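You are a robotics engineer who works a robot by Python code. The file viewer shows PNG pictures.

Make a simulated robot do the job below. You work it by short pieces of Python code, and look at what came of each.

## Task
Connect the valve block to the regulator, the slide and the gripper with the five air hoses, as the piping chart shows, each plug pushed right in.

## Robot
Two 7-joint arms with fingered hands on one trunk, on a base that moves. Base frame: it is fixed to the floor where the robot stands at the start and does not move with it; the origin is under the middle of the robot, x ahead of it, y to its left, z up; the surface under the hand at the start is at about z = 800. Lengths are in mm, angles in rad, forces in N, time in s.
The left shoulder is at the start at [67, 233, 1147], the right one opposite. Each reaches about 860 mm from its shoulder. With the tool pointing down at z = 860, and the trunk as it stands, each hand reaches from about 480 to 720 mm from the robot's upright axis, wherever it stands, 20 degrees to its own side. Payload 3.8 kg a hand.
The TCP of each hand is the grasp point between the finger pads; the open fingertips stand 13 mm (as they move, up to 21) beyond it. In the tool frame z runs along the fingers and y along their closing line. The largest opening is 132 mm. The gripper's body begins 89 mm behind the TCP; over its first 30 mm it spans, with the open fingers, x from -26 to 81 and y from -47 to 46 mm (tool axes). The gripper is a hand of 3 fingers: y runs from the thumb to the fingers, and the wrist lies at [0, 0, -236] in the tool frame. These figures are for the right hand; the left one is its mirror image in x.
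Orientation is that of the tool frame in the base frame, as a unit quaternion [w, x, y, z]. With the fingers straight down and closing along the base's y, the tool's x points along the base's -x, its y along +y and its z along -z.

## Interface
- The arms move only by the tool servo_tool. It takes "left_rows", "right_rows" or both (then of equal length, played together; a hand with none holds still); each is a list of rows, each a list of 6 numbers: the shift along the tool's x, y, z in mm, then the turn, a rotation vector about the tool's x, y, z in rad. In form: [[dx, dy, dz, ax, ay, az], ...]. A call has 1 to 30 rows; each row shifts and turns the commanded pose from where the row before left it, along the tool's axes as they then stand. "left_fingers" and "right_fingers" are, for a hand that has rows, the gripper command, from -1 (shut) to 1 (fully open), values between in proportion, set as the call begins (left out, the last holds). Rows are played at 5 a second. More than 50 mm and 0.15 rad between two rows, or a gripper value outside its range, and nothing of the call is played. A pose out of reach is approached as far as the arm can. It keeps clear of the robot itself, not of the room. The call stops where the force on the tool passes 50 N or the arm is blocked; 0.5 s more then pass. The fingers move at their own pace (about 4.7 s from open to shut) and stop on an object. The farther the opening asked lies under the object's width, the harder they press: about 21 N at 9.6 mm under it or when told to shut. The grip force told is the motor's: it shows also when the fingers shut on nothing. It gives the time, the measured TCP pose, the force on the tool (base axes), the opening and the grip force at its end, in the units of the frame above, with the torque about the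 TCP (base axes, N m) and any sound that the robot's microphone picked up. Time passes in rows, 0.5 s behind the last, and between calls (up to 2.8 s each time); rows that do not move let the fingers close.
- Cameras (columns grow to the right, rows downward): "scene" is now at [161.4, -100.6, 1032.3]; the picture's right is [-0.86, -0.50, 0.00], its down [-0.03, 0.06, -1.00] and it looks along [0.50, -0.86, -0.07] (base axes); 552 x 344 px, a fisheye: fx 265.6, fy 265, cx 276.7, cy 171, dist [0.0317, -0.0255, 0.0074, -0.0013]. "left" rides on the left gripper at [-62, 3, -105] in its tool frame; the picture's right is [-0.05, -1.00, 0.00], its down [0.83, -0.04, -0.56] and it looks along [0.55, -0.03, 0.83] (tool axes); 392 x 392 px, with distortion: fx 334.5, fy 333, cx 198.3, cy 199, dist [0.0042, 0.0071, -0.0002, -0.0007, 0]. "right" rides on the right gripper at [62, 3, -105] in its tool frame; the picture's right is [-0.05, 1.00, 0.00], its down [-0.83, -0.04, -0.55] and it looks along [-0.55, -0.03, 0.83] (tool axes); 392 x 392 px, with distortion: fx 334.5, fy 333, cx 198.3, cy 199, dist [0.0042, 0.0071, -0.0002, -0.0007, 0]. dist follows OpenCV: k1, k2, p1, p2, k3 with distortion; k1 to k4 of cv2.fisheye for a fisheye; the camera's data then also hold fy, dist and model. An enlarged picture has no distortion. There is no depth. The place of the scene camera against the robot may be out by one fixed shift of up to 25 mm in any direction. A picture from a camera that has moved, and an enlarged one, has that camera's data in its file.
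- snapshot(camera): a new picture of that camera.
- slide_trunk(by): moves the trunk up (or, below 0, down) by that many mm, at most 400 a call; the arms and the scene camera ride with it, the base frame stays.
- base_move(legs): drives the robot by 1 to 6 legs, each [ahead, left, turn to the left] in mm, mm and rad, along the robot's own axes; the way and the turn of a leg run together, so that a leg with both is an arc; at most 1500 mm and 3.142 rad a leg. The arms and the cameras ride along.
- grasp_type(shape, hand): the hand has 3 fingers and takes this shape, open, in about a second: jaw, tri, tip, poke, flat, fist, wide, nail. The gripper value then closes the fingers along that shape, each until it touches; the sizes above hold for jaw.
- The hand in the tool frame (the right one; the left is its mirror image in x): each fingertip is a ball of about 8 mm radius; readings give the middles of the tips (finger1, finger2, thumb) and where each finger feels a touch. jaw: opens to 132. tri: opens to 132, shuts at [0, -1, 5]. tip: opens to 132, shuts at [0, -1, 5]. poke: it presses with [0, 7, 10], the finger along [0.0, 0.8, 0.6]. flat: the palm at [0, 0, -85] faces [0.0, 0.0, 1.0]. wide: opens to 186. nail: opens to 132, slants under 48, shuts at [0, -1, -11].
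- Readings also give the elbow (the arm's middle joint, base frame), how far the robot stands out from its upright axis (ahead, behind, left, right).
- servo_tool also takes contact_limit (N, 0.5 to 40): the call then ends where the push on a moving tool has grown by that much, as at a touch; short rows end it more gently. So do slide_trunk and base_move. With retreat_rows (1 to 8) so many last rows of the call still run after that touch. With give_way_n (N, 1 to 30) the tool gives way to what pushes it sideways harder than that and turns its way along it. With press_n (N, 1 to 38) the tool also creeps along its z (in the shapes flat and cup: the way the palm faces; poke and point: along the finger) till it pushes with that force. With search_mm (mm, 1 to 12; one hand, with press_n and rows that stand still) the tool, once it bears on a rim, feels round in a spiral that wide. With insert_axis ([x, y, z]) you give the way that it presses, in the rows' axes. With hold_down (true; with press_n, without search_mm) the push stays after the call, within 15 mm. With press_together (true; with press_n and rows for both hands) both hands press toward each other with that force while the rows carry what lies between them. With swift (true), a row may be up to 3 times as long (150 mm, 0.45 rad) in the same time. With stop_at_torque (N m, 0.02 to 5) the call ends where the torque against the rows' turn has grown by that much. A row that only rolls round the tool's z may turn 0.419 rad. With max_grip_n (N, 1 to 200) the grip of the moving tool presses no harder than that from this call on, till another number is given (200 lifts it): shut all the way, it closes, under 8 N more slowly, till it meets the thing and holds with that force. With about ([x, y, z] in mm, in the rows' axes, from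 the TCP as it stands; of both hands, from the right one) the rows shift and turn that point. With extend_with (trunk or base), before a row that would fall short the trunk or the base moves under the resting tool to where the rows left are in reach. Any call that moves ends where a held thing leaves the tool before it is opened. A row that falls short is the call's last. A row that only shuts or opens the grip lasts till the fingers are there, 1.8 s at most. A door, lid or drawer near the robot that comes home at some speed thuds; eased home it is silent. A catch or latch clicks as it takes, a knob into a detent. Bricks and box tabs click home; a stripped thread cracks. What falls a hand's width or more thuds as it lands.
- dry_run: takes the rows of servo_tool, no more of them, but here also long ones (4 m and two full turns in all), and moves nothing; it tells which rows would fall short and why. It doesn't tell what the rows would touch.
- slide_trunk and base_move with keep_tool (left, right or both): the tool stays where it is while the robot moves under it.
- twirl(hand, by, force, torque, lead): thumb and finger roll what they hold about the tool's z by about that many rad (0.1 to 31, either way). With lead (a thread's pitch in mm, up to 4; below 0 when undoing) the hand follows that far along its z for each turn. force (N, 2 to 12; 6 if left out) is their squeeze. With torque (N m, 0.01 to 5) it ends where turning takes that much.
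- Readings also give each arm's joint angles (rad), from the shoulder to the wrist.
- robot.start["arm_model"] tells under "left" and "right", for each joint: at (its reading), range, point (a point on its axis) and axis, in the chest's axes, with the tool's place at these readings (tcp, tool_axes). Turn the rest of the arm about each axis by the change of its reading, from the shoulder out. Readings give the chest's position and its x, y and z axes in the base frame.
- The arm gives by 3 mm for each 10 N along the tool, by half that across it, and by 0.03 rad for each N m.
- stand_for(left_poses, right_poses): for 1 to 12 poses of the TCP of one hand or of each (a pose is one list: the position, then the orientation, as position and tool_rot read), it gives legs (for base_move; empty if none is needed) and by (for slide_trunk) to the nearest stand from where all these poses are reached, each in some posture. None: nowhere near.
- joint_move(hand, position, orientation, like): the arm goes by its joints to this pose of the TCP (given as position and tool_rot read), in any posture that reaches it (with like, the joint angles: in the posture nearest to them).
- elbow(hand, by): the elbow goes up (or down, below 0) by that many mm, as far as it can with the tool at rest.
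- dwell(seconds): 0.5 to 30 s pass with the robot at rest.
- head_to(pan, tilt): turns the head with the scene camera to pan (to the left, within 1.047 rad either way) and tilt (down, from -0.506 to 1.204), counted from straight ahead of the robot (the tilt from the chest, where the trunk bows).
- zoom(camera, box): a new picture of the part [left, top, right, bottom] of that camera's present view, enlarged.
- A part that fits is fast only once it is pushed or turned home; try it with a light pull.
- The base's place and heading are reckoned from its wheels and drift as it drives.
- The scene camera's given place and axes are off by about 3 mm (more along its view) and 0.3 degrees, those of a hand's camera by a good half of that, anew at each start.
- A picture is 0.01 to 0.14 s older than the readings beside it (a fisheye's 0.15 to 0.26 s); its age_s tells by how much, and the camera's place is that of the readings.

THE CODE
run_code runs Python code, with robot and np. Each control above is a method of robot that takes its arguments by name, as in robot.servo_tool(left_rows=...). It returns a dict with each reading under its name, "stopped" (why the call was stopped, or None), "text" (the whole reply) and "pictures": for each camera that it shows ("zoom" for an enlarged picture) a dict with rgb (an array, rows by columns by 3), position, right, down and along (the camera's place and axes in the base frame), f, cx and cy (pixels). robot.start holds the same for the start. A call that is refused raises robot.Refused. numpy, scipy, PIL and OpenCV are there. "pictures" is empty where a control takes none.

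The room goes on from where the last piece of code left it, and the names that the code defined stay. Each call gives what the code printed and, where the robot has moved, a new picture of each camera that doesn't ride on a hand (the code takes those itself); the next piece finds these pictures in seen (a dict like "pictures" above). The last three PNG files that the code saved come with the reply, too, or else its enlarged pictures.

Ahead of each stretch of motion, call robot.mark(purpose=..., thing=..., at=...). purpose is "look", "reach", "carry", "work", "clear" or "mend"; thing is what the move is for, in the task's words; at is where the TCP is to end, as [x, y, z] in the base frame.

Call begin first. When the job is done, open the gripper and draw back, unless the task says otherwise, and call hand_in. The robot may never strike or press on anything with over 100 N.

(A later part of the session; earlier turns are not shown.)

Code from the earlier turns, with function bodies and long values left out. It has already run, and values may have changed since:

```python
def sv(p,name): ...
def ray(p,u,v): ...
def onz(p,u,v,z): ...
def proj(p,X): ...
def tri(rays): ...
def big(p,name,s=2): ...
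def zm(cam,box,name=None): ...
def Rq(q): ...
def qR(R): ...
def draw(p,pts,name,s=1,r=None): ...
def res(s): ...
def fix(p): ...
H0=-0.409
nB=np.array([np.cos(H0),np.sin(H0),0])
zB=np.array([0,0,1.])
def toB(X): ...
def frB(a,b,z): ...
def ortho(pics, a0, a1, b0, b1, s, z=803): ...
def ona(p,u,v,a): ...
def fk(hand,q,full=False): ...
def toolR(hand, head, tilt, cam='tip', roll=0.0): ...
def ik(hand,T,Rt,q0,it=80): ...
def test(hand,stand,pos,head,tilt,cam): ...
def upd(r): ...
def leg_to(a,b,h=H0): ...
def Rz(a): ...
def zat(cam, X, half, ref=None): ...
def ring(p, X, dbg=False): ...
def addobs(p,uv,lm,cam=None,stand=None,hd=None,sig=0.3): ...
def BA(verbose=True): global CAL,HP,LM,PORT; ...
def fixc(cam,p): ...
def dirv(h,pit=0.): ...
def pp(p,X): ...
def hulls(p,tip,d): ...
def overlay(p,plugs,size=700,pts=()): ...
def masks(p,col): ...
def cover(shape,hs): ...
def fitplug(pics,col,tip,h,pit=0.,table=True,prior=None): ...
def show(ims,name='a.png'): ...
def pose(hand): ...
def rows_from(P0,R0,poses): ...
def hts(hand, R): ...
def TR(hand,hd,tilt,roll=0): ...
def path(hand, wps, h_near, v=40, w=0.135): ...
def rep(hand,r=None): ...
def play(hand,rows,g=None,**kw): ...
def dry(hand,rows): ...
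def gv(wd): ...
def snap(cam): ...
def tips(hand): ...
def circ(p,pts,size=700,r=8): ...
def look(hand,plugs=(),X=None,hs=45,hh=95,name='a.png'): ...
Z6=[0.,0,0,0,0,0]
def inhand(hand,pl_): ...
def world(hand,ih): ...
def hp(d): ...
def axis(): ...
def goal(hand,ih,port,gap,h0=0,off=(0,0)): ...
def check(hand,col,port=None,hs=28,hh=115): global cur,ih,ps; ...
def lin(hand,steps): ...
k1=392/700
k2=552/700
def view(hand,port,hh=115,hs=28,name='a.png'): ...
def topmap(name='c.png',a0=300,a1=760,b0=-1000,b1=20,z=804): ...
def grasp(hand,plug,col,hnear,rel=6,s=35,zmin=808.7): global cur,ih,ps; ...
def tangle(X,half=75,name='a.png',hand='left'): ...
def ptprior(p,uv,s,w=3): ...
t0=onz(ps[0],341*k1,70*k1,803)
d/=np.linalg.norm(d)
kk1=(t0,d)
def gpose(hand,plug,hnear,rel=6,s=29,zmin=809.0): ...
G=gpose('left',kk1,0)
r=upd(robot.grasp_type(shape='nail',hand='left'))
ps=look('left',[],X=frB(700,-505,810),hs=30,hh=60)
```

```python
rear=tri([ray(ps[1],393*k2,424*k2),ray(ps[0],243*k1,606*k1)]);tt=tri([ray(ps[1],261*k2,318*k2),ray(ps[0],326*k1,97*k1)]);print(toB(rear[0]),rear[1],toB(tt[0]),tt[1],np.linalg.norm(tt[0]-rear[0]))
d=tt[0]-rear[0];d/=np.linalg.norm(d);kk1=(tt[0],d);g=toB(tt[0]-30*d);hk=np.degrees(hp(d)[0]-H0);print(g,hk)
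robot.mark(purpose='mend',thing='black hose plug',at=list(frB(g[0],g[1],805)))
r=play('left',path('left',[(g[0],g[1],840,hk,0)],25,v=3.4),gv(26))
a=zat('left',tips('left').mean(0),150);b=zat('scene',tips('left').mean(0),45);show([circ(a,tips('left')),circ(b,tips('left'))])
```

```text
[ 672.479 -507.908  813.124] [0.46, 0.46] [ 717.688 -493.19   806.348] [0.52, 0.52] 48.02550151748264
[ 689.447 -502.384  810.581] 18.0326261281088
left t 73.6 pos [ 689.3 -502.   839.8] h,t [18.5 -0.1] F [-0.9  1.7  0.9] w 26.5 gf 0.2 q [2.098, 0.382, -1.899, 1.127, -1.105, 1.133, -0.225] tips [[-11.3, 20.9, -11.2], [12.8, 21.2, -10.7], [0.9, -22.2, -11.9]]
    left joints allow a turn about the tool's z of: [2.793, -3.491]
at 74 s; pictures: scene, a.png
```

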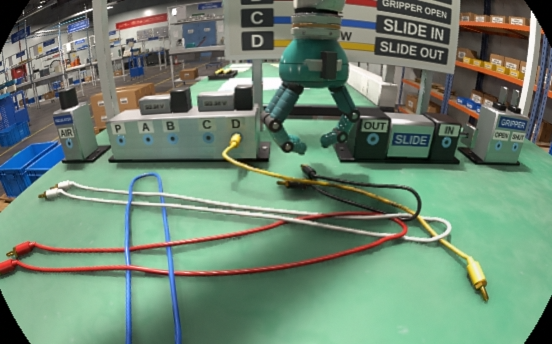

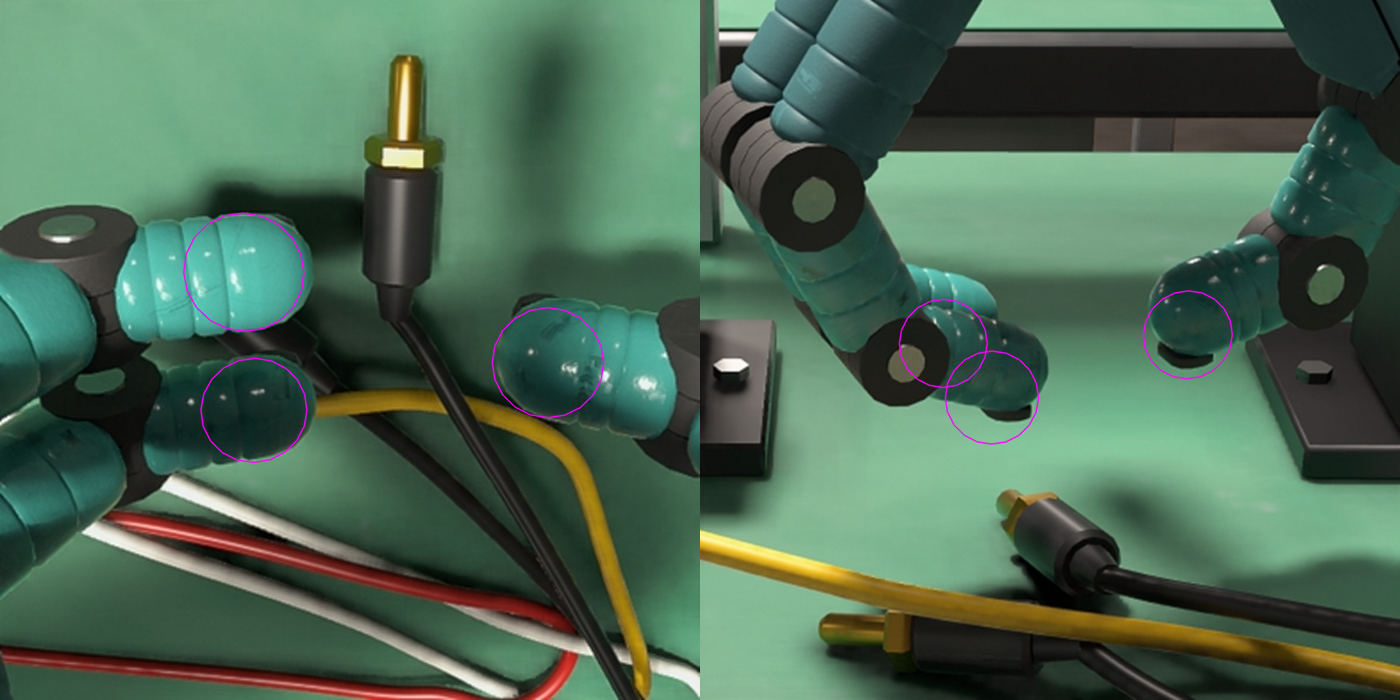

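```python
f=toB(dirv(H0+np.radians(hk)));A_=g+25*f
r=play('left',path('left',[(A_[0],A_[1],818,hk,-5),(A_[0]-2,A_[1]-.6,801,hk,-5),(g[0],g[1],799.5,hk,-5)],18,v=7),gv(21),contact_limit=5)
ps=look('left',[kk1],X=kk1[0]-27*kk1[1],hs=30,hh=120)
```

```text
left t 77.1 pos [ 691.8 -502.6  799.6] h,t [17.6 -4.6] F [ 0.7 -0.4 -0.2] w 20.3 gf 0.0 q [1.986, 0.323, -1.871, 0.972, -1.079, 1.166, -0.349] tips [[-11.7, 18.8, -11.4], [12.4, 17.6, -10.6], [-0.2, -20.3, -12.0]]
    left joints allow a turn about the tool's z of: [2.618, -3.665]
at 77 s; pictures: scene, a.png
```

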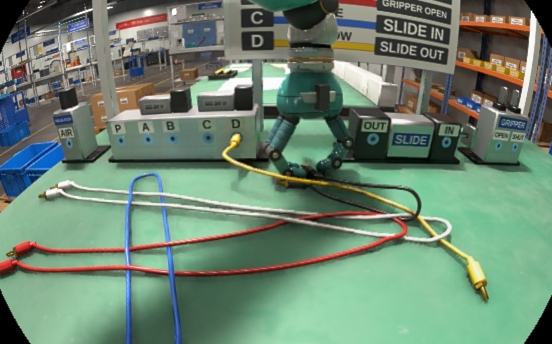

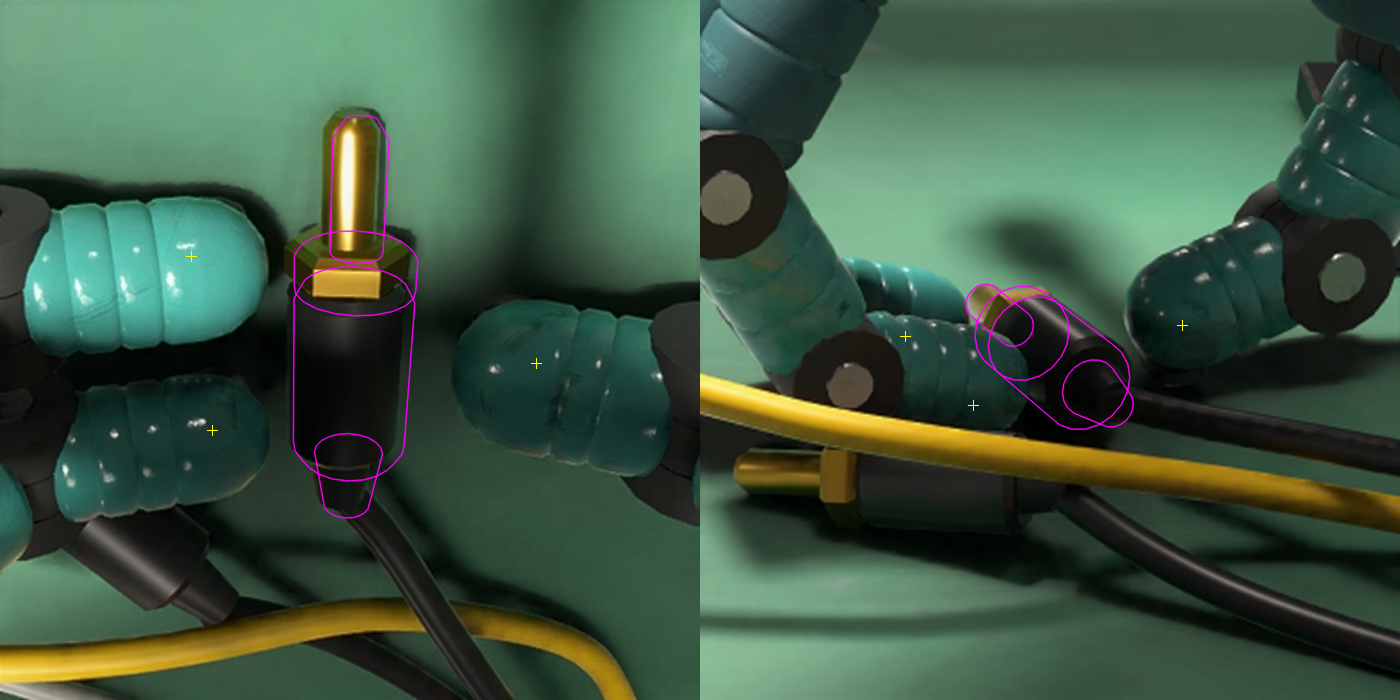

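```python
r=play('left',[[1.5,.6,1.2,0,0,0]]+[Z6]*4,-1,max_grip_n=11)
ps=look('left',[],X=kk1[0]-27*kk1[1],hs=25,hh=120)
```

```text
left t 80.7 pos [ 689.3 -503.4  798.6] h,t [17.6 -4.6] F [-0.2 -0.5  0.2] w 10.2 gf 10.7 q [1.986, 0.326, -1.873, 0.984, -1.08, 1.161, -0.342] tips [[-12.2, 12.7, -11.0], [11.8, 12.9, -11.2], [0.5, -12.9, -12.8]]
    left_mean force: [0.19, 0.15, 0.34]
    left_touch: [[-11.1, 6.1, -9.3], [11.1, 5.6, -11.2], [0.0, -7.6, -12.3]]
    right_mean force: [0.26, 0.13, -0.23]
    left joints allow a turn about the tool's z of: [2.618, -3.665]
at 81 s; pictures: scene, a.png
```

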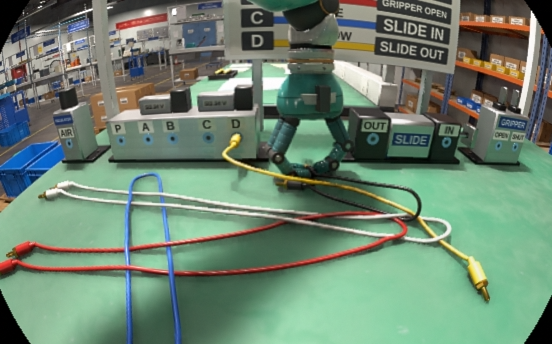

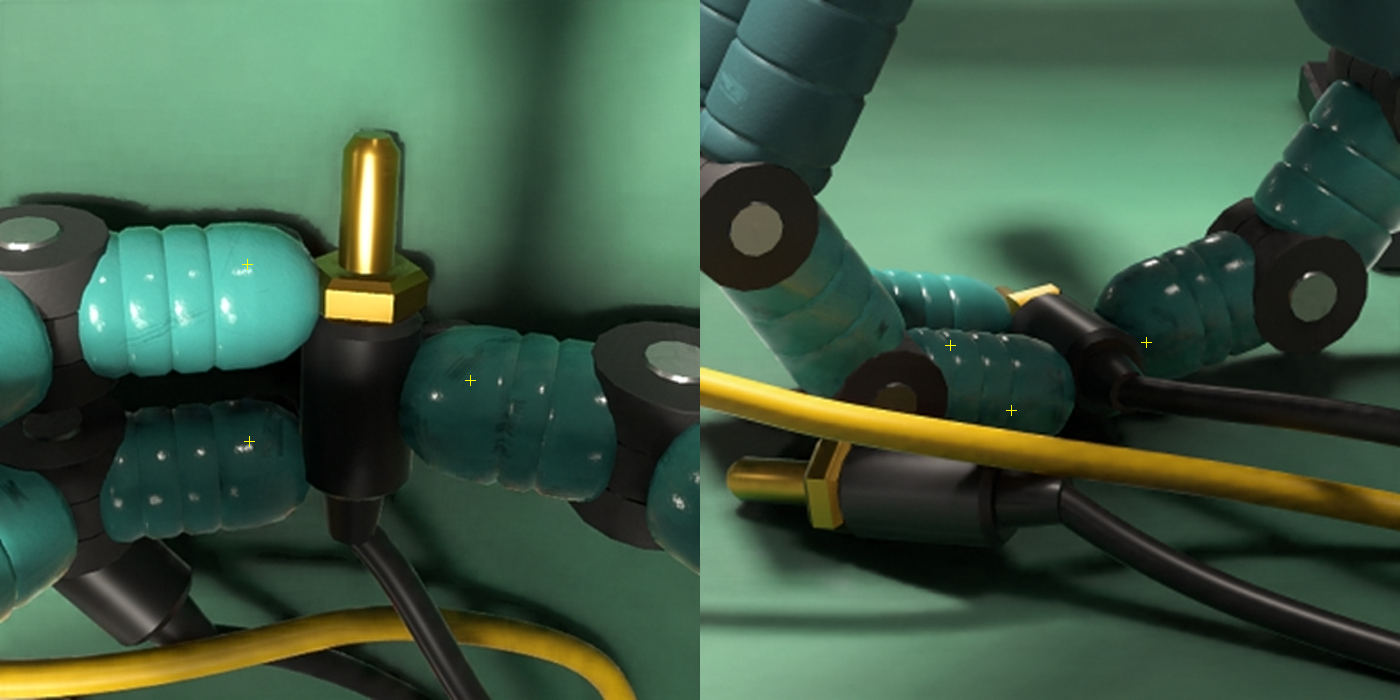

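```python
robot.mark(purpose='carry',thing='black hose, drawn out of the tangle, to regulator AIR',at=list(PORT['AIR']-42*nB-11*zB))
r=play('left',path('left',[(689,-503.5,815,18,-4),(680,-512,845,20,-2)],18,v=10))
p0=ps[0];a=zat('left',tips('left').mean(0),120);show([overlay(p0,[]),overlay(a,[])])
```

```text
left t 82.3 pos [ 681.  -512.5  845.2] h,t [20.2 -2.2] F [-0.6 -1.1 -0.9] w 10.0 gf 11.2 q [2.119, 0.367, -1.902, 1.114, -1.044, 1.155, -0.209] tips [[-12.2, 12.7, -11.0], [11.8, 12.9, -11.2], [0.3, -13.9, -12.4]]
    left_touch: [[-11.1, 6.3, -9.1], [10.6, 5.5, -12.6], [-0.5, -6.7, -12.1]]
    left joints allow a turn about the tool's z of: [2.793, -3.491]
at 82 s; pictures: scene, a.png
```

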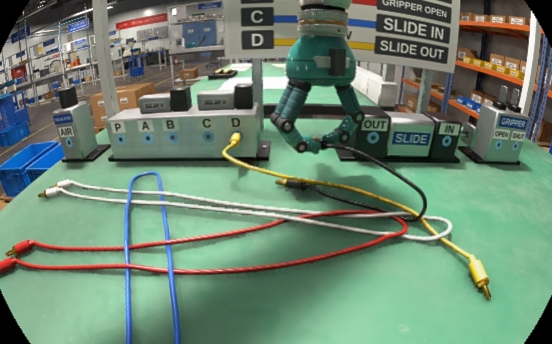

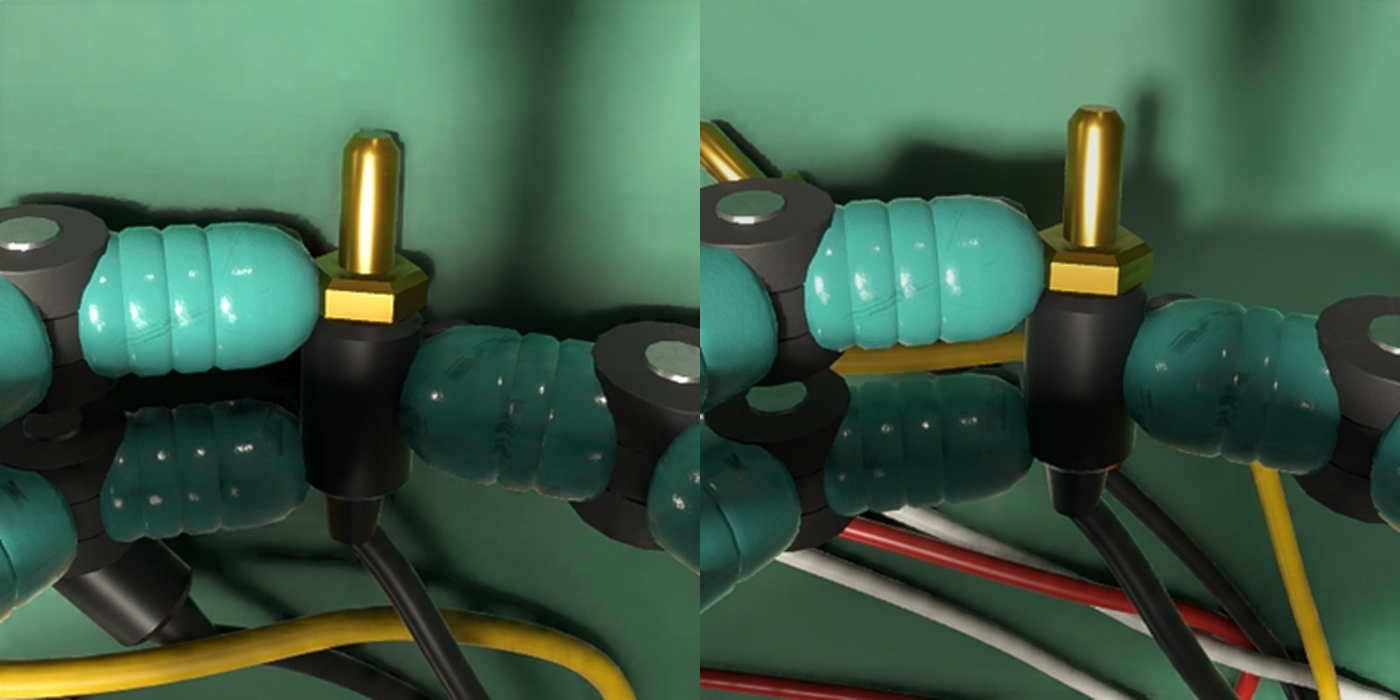

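```python
def grip(hand,size=500):
    return overlay(fixc(hand,zm(hand,[110,70,290,250])),[],size)
gi0=grip('left')
r=play('left',path('left',[(620,-560,920,22,5),(560,-585,1000,22,12)],20,v=22))
def tangle(X,half=75,name='a.png',hand='left'):
    show([overlay(zat('scene',X,half),[],700),overlay(snap(hand),[],700)],name);show([gi0,grip(hand)],'b.png')
tangle(frB(620,-570,850))
```

```text
left t 87.7 pos [ 557.5 -585.   998.5] h,t [21.8 11.7] F [-0.  -0.7 -0.3] w 8.1 gf 11.3 q [2.597, 0.347, -1.826, 1.552, -1.038, 1.199, 0.33] tips [[-11.8, 11.4, -11.6], [12.7, 10.5, -11.4], [0.5, -14.5, -11.1]]
    left_touch: [[-11.1, 5.8, -8.8], [12.3, 5.1, -12.3], [0.2, -8.5, -9.9]]
    left joints allow a turn about the tool's z of: [3.316, -2.967]
at 88 s; pictures: scene, a.png, b.png
```

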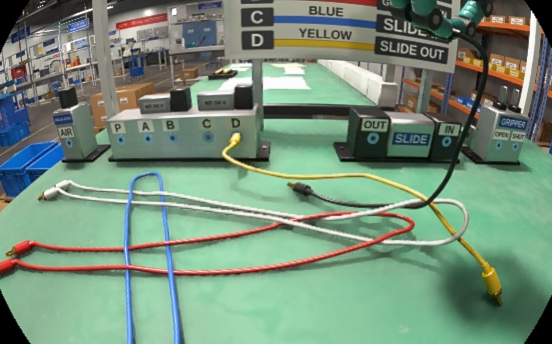

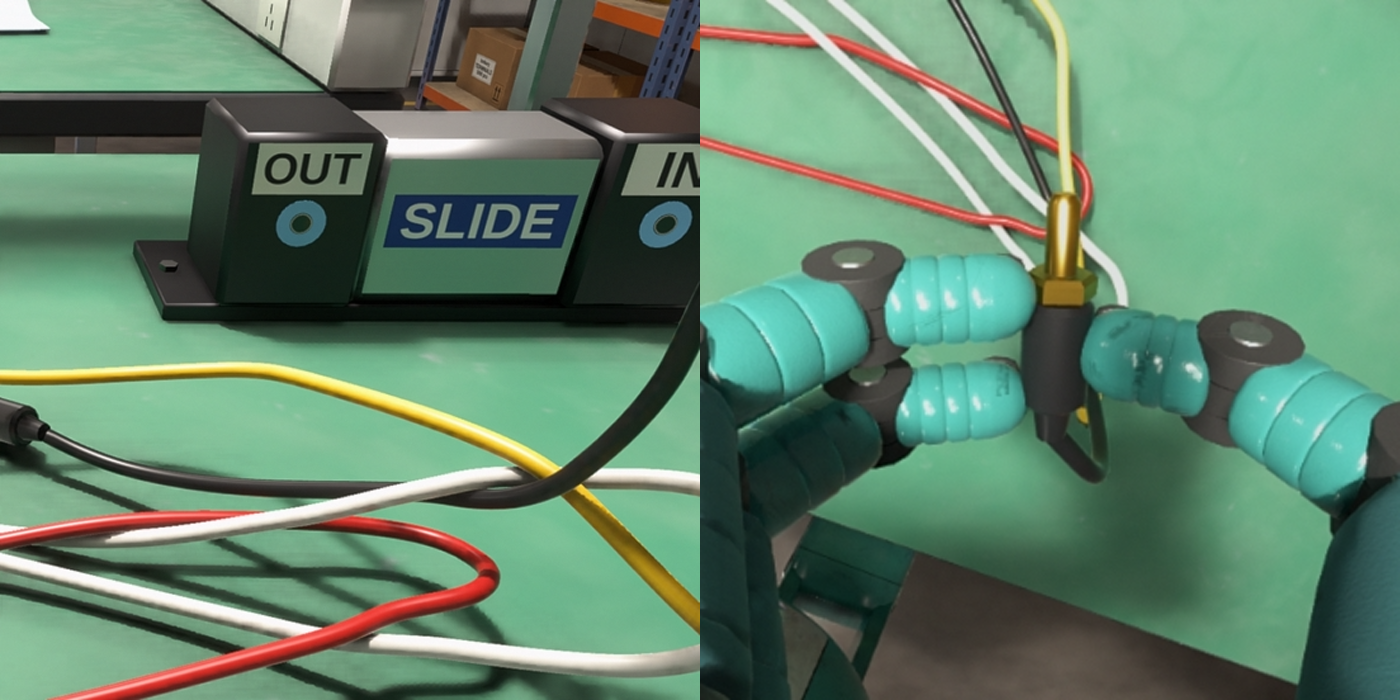

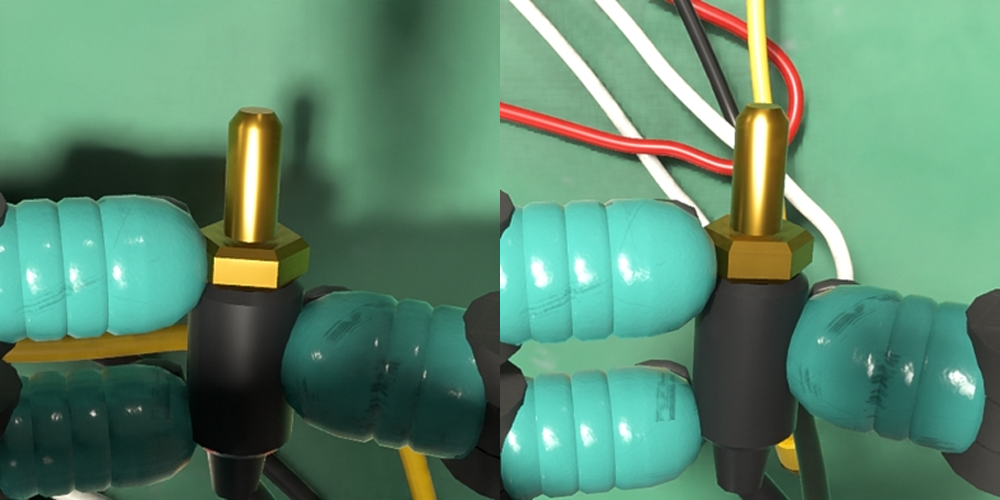

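```python
r=play('left',path('left',[(560,-570,1110,15,20)],20,v=22))
tangle(frB(600,-560,880),110)
```

```text
left t 92.8 pos [ 560.3 -569.7 1110.5] h,t [15.  20.3] F [-0.2  1.2 -1.8] w 7.8 gf 11.0 q [2.705, 0.469, -1.667, 1.56, -1.108, 1.414, 0.223] tips [[-12.1, 11.6, -10.8], [12.2, 12.2, -11.0], [-0.2, -12.8, -12.5]]
    left_touch: [[-10.0, 6.3, -9.3], [12.0, 6.1, -9.4], [0.2, -7.0, -11.1]]
    left joints allow a turn about the tool's z of: [3.316, -2.967]
at 93 s; pictures: scene, a.png, b.png
```

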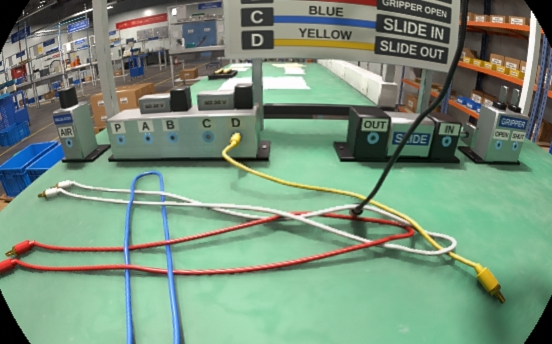

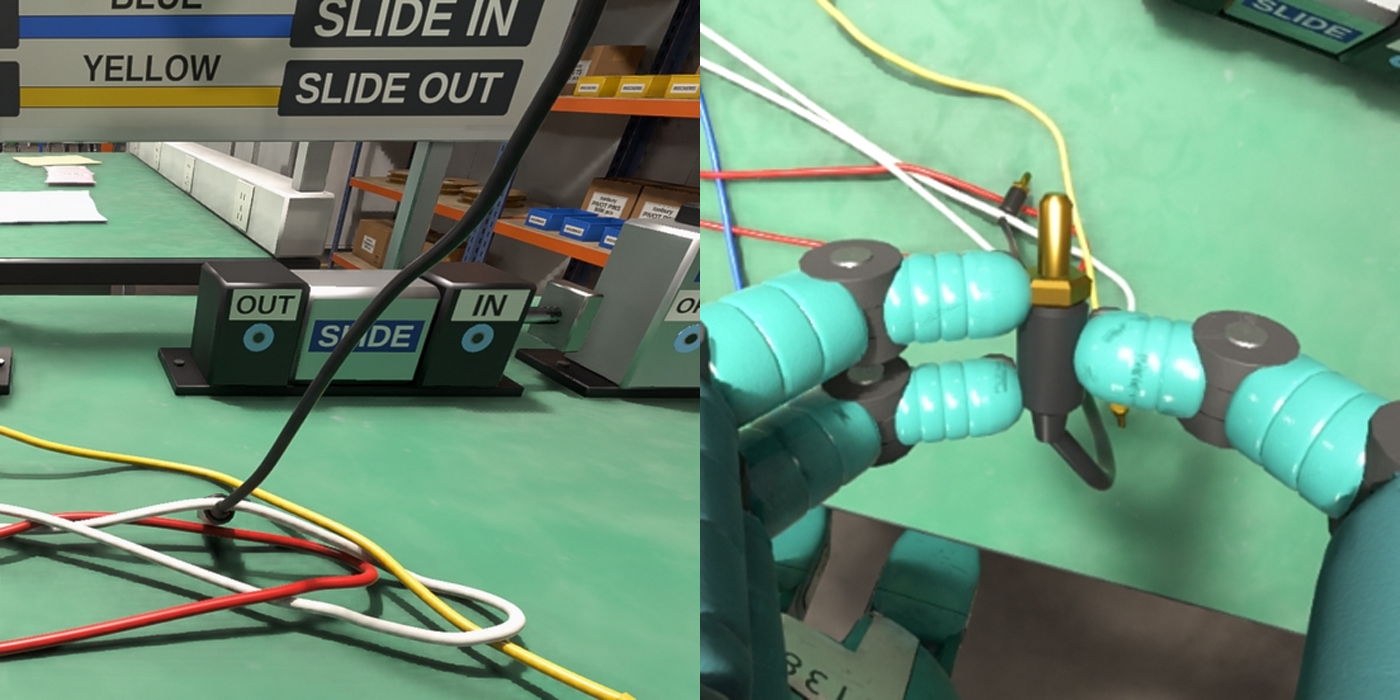

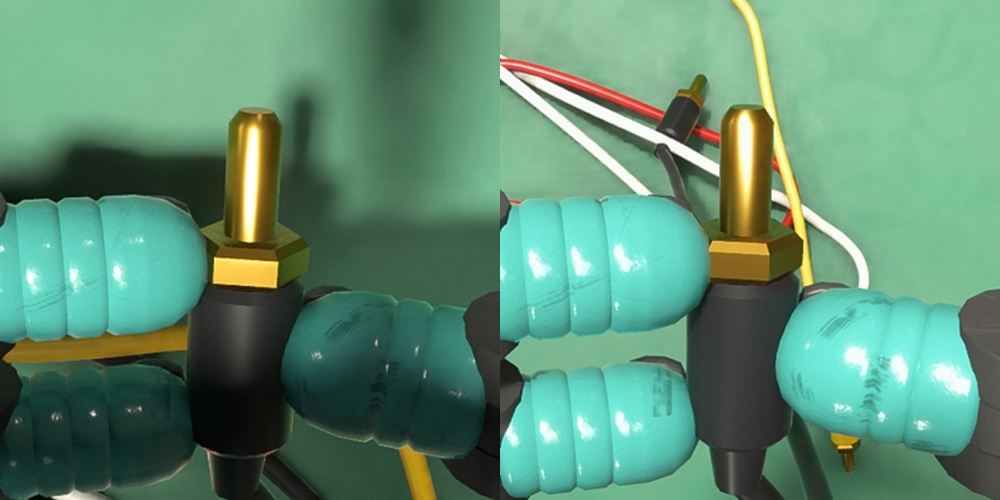

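```python
rows=path('left',[(545,-545,1180,10,25)],15,v=18);dry('left',rows)
r=play('left',rows)
tangle(frB(570,-550,850),75)
```

```text
6 every row is in reach
left fingertips at the last pose, as now bent (base frame): [[293.0, -708.0, 1196.0], [272.0, -702.0, 1186.0], [276.0, -728.0, 1192.0]]
left t 97.6 pos [ 545.2 -544.3 1179.8] h,t [10.4 24.7] F [ 0.4 -0.1 -1. ] w 7.4 gf 11.0 q [2.719, 0.579, -1.492, 1.609, -1.176, 1.592, 0.169] tips [[-12.1, 11.6, -10.8], [12.3, 10.8, -10.8], [0.1, -13.1, -11.0]]
    left_touch: [[-11.1, 6.0, -7.5], [10.5, 5.2, -10.3], [-0.2, -7.7, -9.1]]
    left joints allow a turn about the tool's z of: [3.142, -2.967]
at 98 s; pictures: scene, a.png, b.png
```

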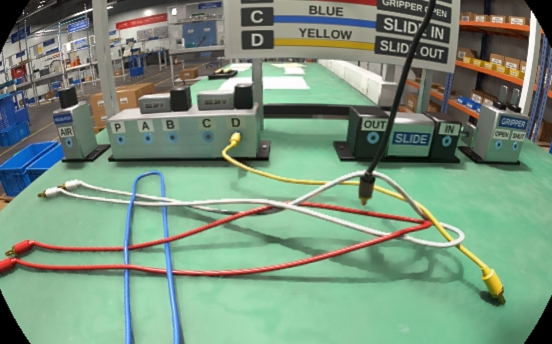

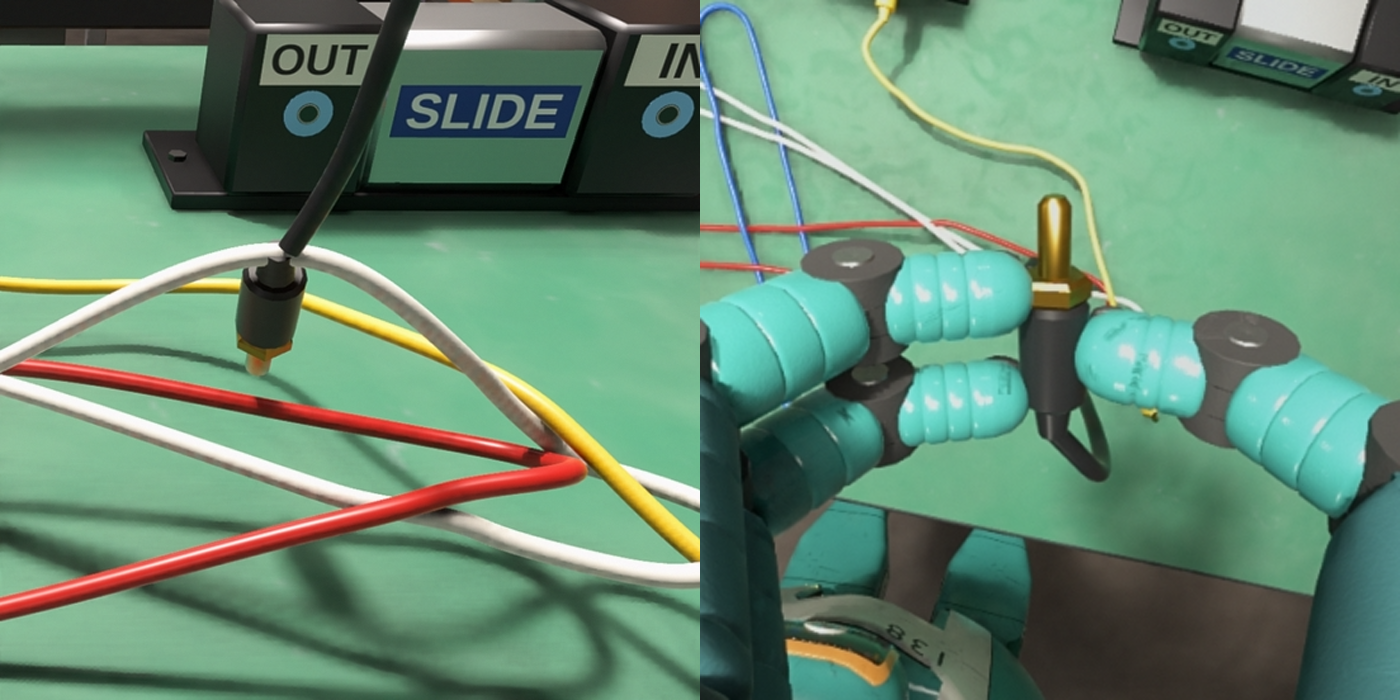

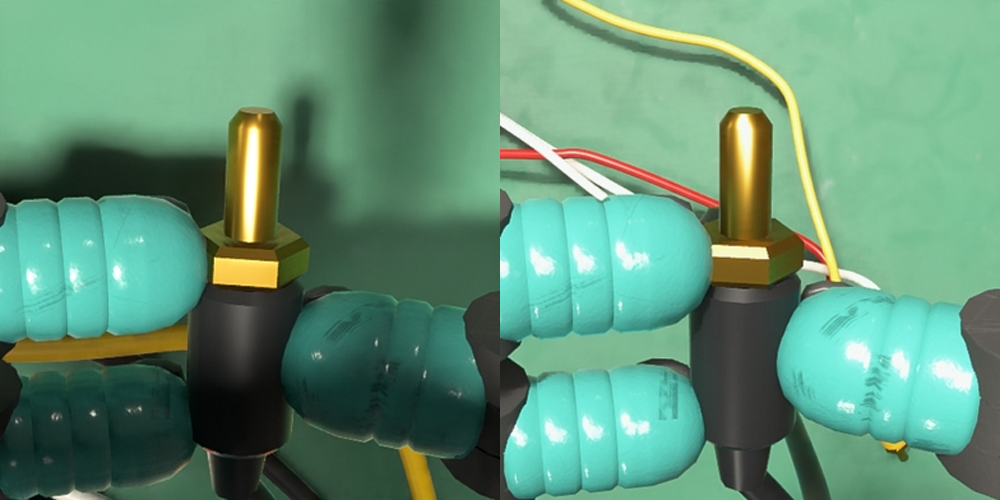

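```python
rows=path('left',[(455,-510,1200,10,25)],10,v=48);dry('left',rows)
r=play('left',rows)
tangle(frB(500,-520,860),85)
```

```text
4 every row is in reach
left fingertips at the last pose, as now bent (base frame): [[224.0, -640.0, 1216.0], [203.0, -635.0, 1206.0], [207.0, -661.0, 1212.0]]
left t 99.9 pos [ 456.6 -509.6 1201. ] h,t [ 9.7 25.1] F [ 0.2  0.4 -1. ] w 6.7 gf 10.7 q [2.777, 0.693, -1.326, 1.868, -1.07, 1.674, 0.372] tips [[-12.1, 11.6, -10.8], [12.3, 10.8, -10.8], [0.5, -13.2, -12.6]]
    left_touch: [[-9.8, 5.3, -7.4], [10.8, 5.3, -10.6], [0.2, -7.7, -10.2]]
    left joints allow a turn about the tool's z of: [3.491, -2.618]
at 100 s; pictures: scene, a.png, b.png
```

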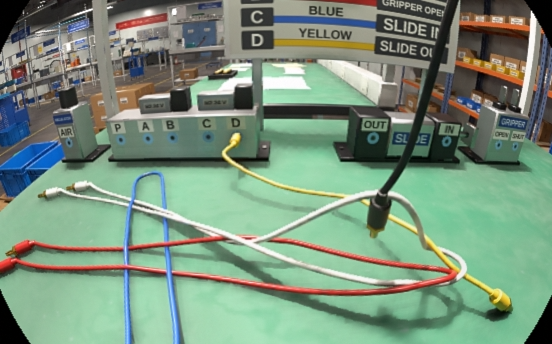

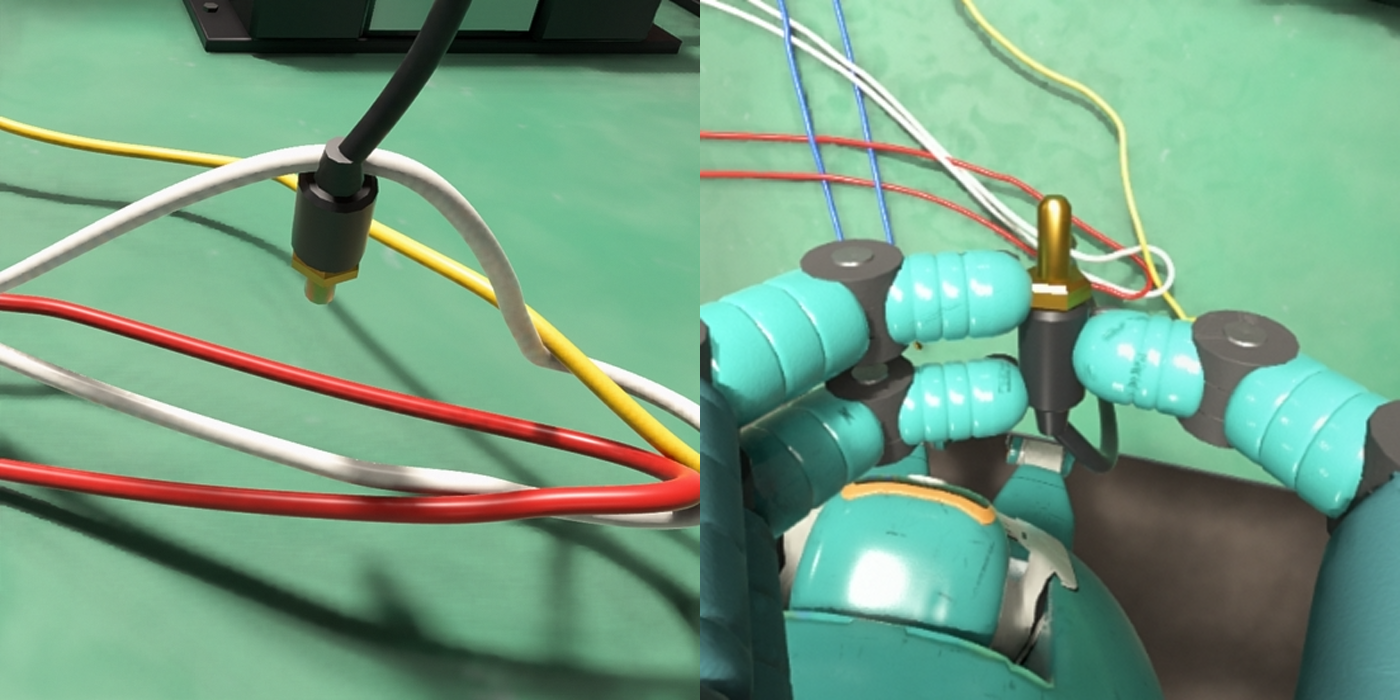

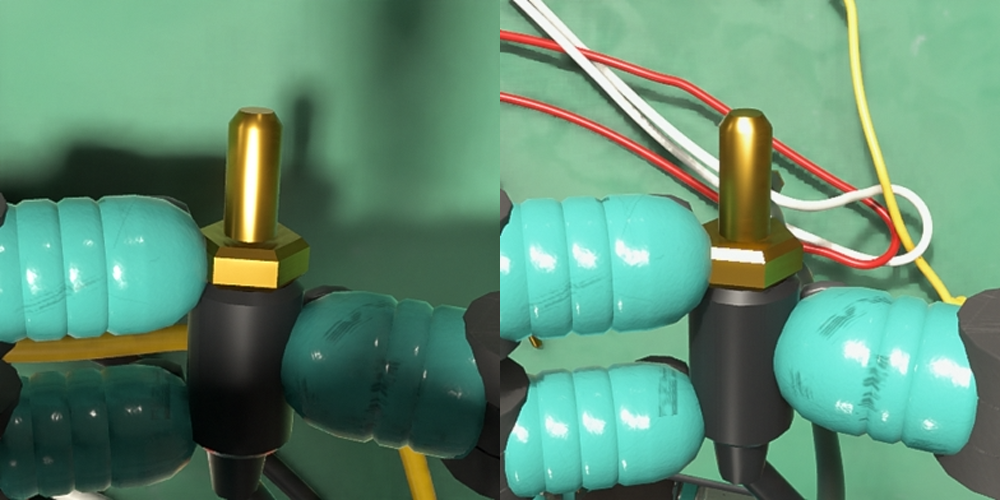

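```python
rows=path('left',[(480,-508,1150,10,23),(560,-502,1122,10,20),(620,-495,1112,10,20)],10,v=25)
r=play('left',rows)
tangle(frB(550,-520,830),65)
```

```text
left t 105.6 pos [ 618.  -496.5 1111.9] h,t [ 9.8 20.1] F [-0.5 -0.1  0.3] w 6.6 gf 10.9 q [2.463, 0.691, -1.492, 1.642, -1.33, 1.534, 0.049] tips [[-12.1, 11.6, -10.8], [12.3, 10.8, -10.8], [0.5, -13.2, -12.6]]
    left_touch: [[-11.7, 5.6, -8.3], [10.5, 4.0, -9.1], [0.2, -6.8, -9.2]]
    left joints allow a turn about the tool's z of: [2.967, -3.142]
at 106 s; pictures: scene, a.png, b.png
```

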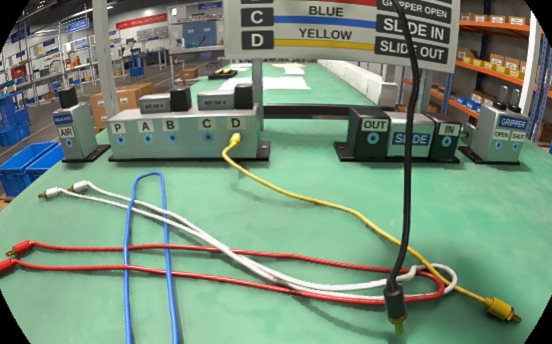

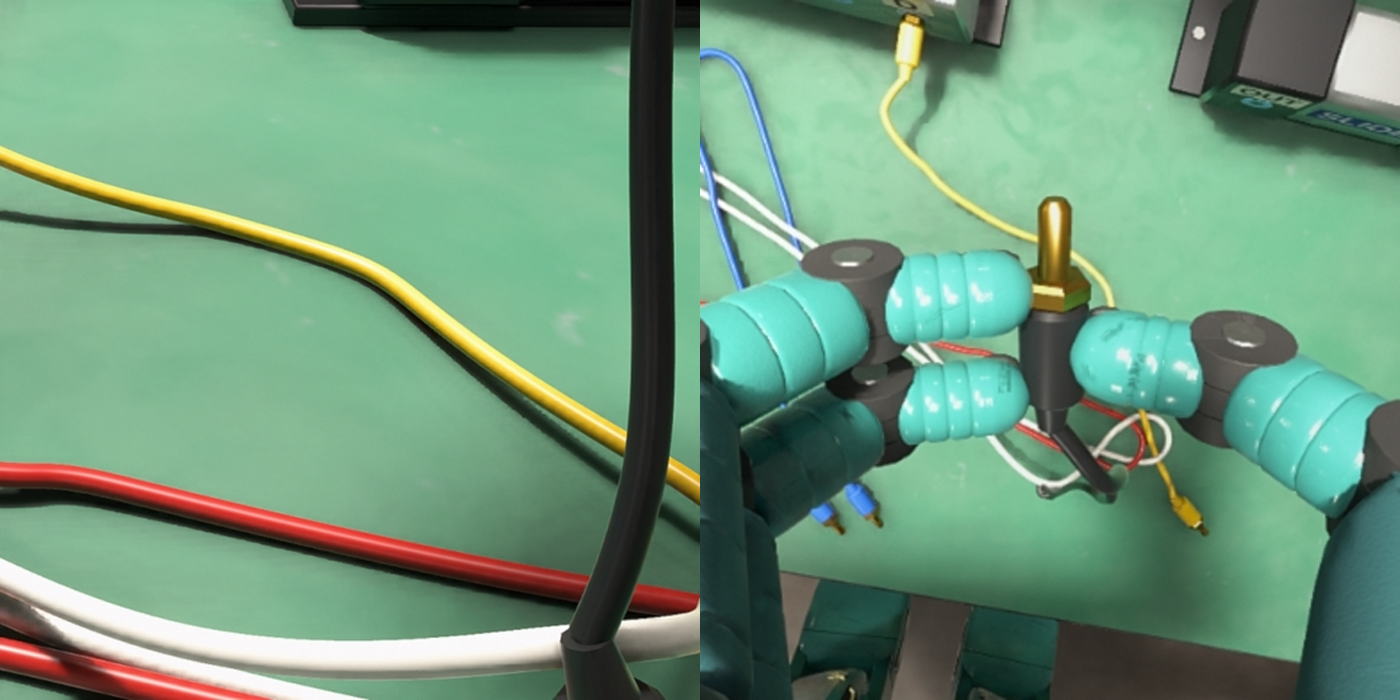

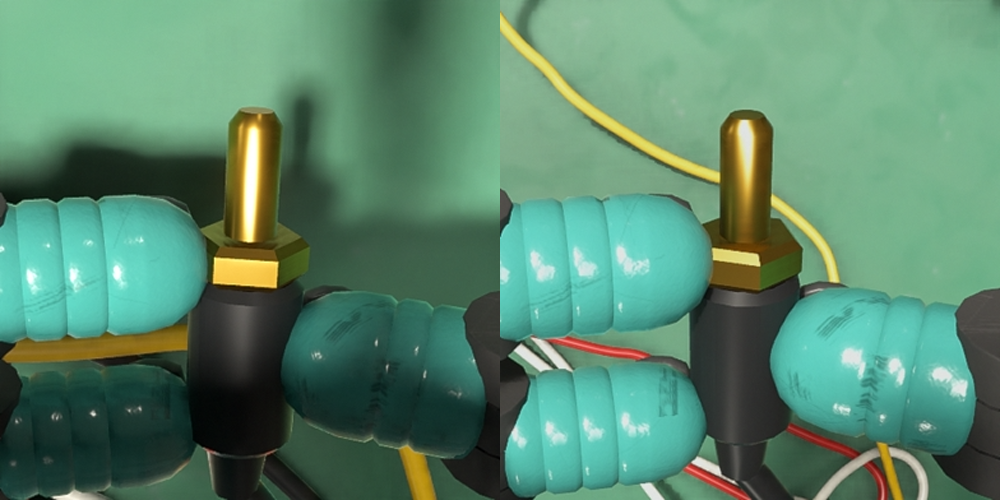

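```python
a=fixc('scene',zm('scene',[355,260,439,344]));b=fixc('left',zm('left',[160,235,230,305]));show([overlay(a,[]),overlay(b,[])])
print(toB(tri([ray(snap('scene'),392,282),ray(snap('left'),345*k1,492*k1)])[0]),toB(onz(snap('scene'),399,333,802)))
```

```text
[ 455.541 -532.852  857.715] [ 444.965 -552.159  802.   ]
at 108 s; pictures: a.png
```

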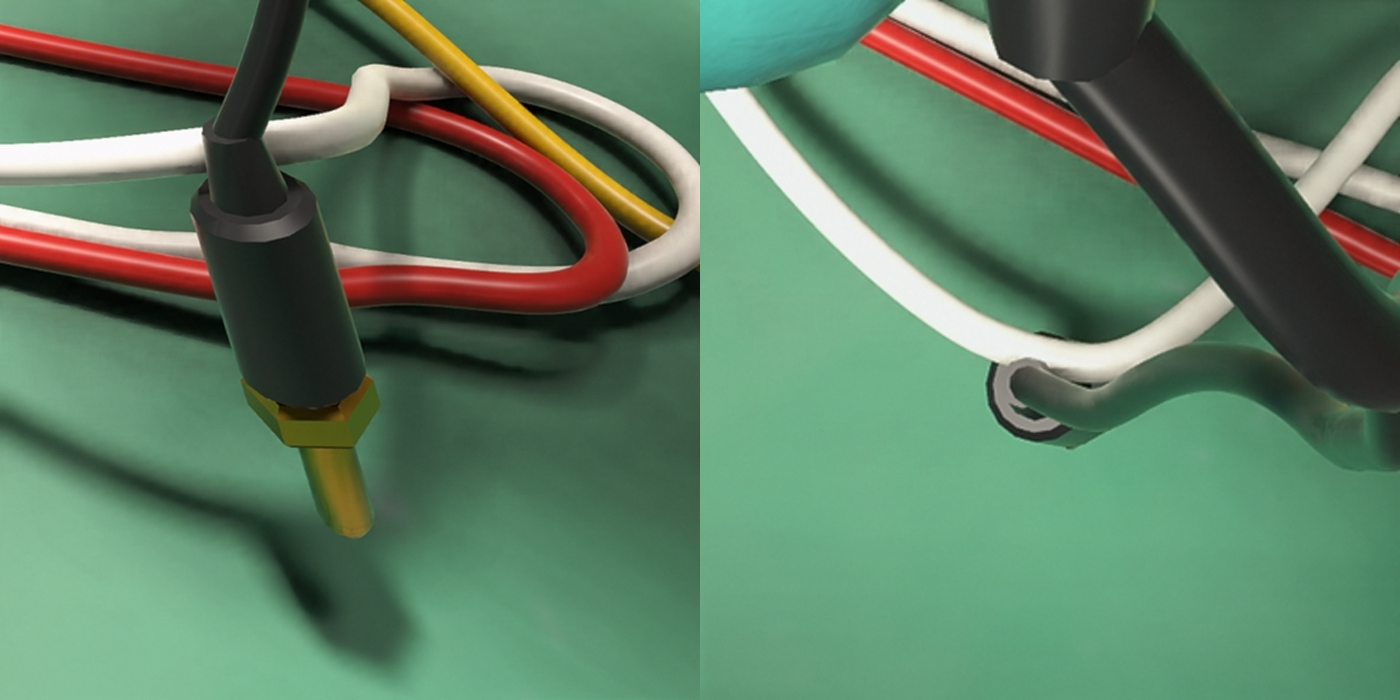

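```python
rows=path('left',[(640,-480,1070,10,18),(690,-450,1035,8,16)],10,v=25)
r=play('left',rows)
tangle(frB(490,-520,820),60)
```

```text
left t 109.6 pos [ 690.9 -447.3 1036.4] h,t [ 8.1 16.1] F [-0.2  0.8  0.3] w 6.6 gf 10.9 q [2.279, 0.735, -1.578, 1.532, -1.412, 1.419, -0.178] tips [[-12.1, 11.6, -10.8], [12.3, 10.8, -10.8], [0.5, -13.2, -12.6]]
    left_touch: [[-11.1, 5.0, -7.9], [11.0, 4.5, -10.1], [0.0, -7.0, -10.1]]
    left joints allow a turn about the tool's z of: [2.793, -3.665]
at 110 s; pictures: scene, a.png, b.png
```

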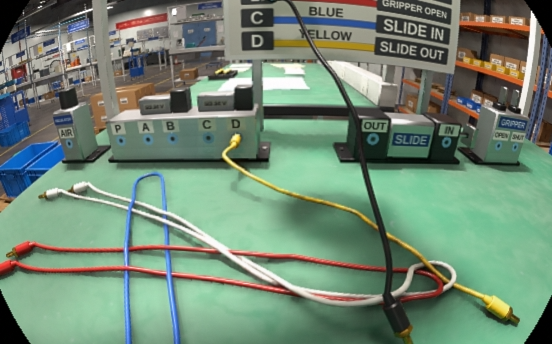

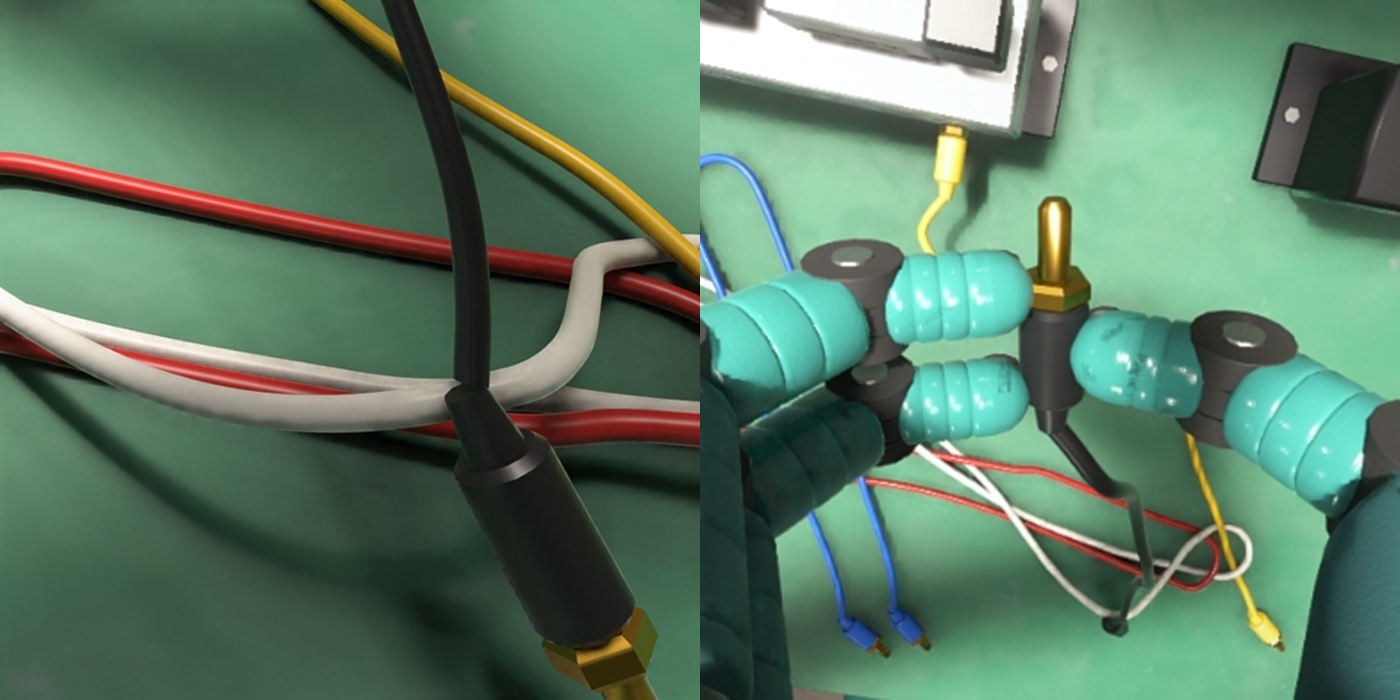

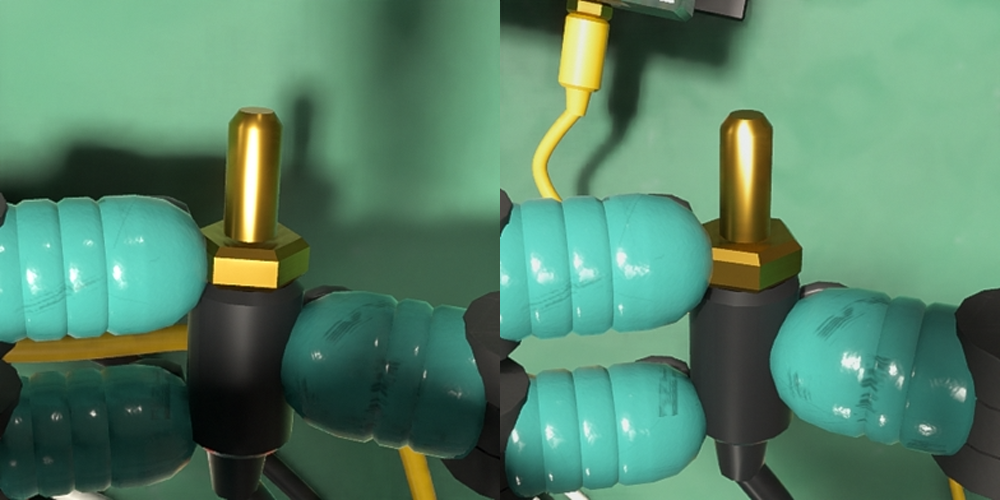

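```python
rows=path('left',[(580,-470,1020,25,14),(470,-490,1050,45,12)],8,v=28)
dry('left',path('left',[(580,-470,1020,25,14),(470,-490,1050,45,12),(430,-480,1190,50,20),(450,-330,1190,50,20)],8,v=28))
r=play('left',rows)
tangle(frB(450,-530,810),60)
```

```text
20 every row is in reach
left fingertips at the last pose, as now bent (base frame): [[283.0, -469.0, 1203.0], [263.0, -480.0, 1195.0], [283.0, -496.0, 1200.0]]
left t 112.5 pos [ 469.9 -491.5 1049.7] h,t [44.8 11.9] F [-0.1 -0.2 -1.5] w 6.4 gf 11.3 q [2.517, 0.641, -1.501, 1.977, -1.101, 1.477, 0.993] tips [[-12.1, 11.6, -10.8], [12.3, 10.8, -10.8], [0.5, -13.2, -12.6]]
    left_touch: [[-11.1, 5.3, -7.6], [10.6, 5.1, -9.3], [0.2, -7.1, -10.2]]
    left joints allow a turn about the tool's z of: [4.189, -2.269]
at 113 s; pictures: scene, a.png, b.png
```

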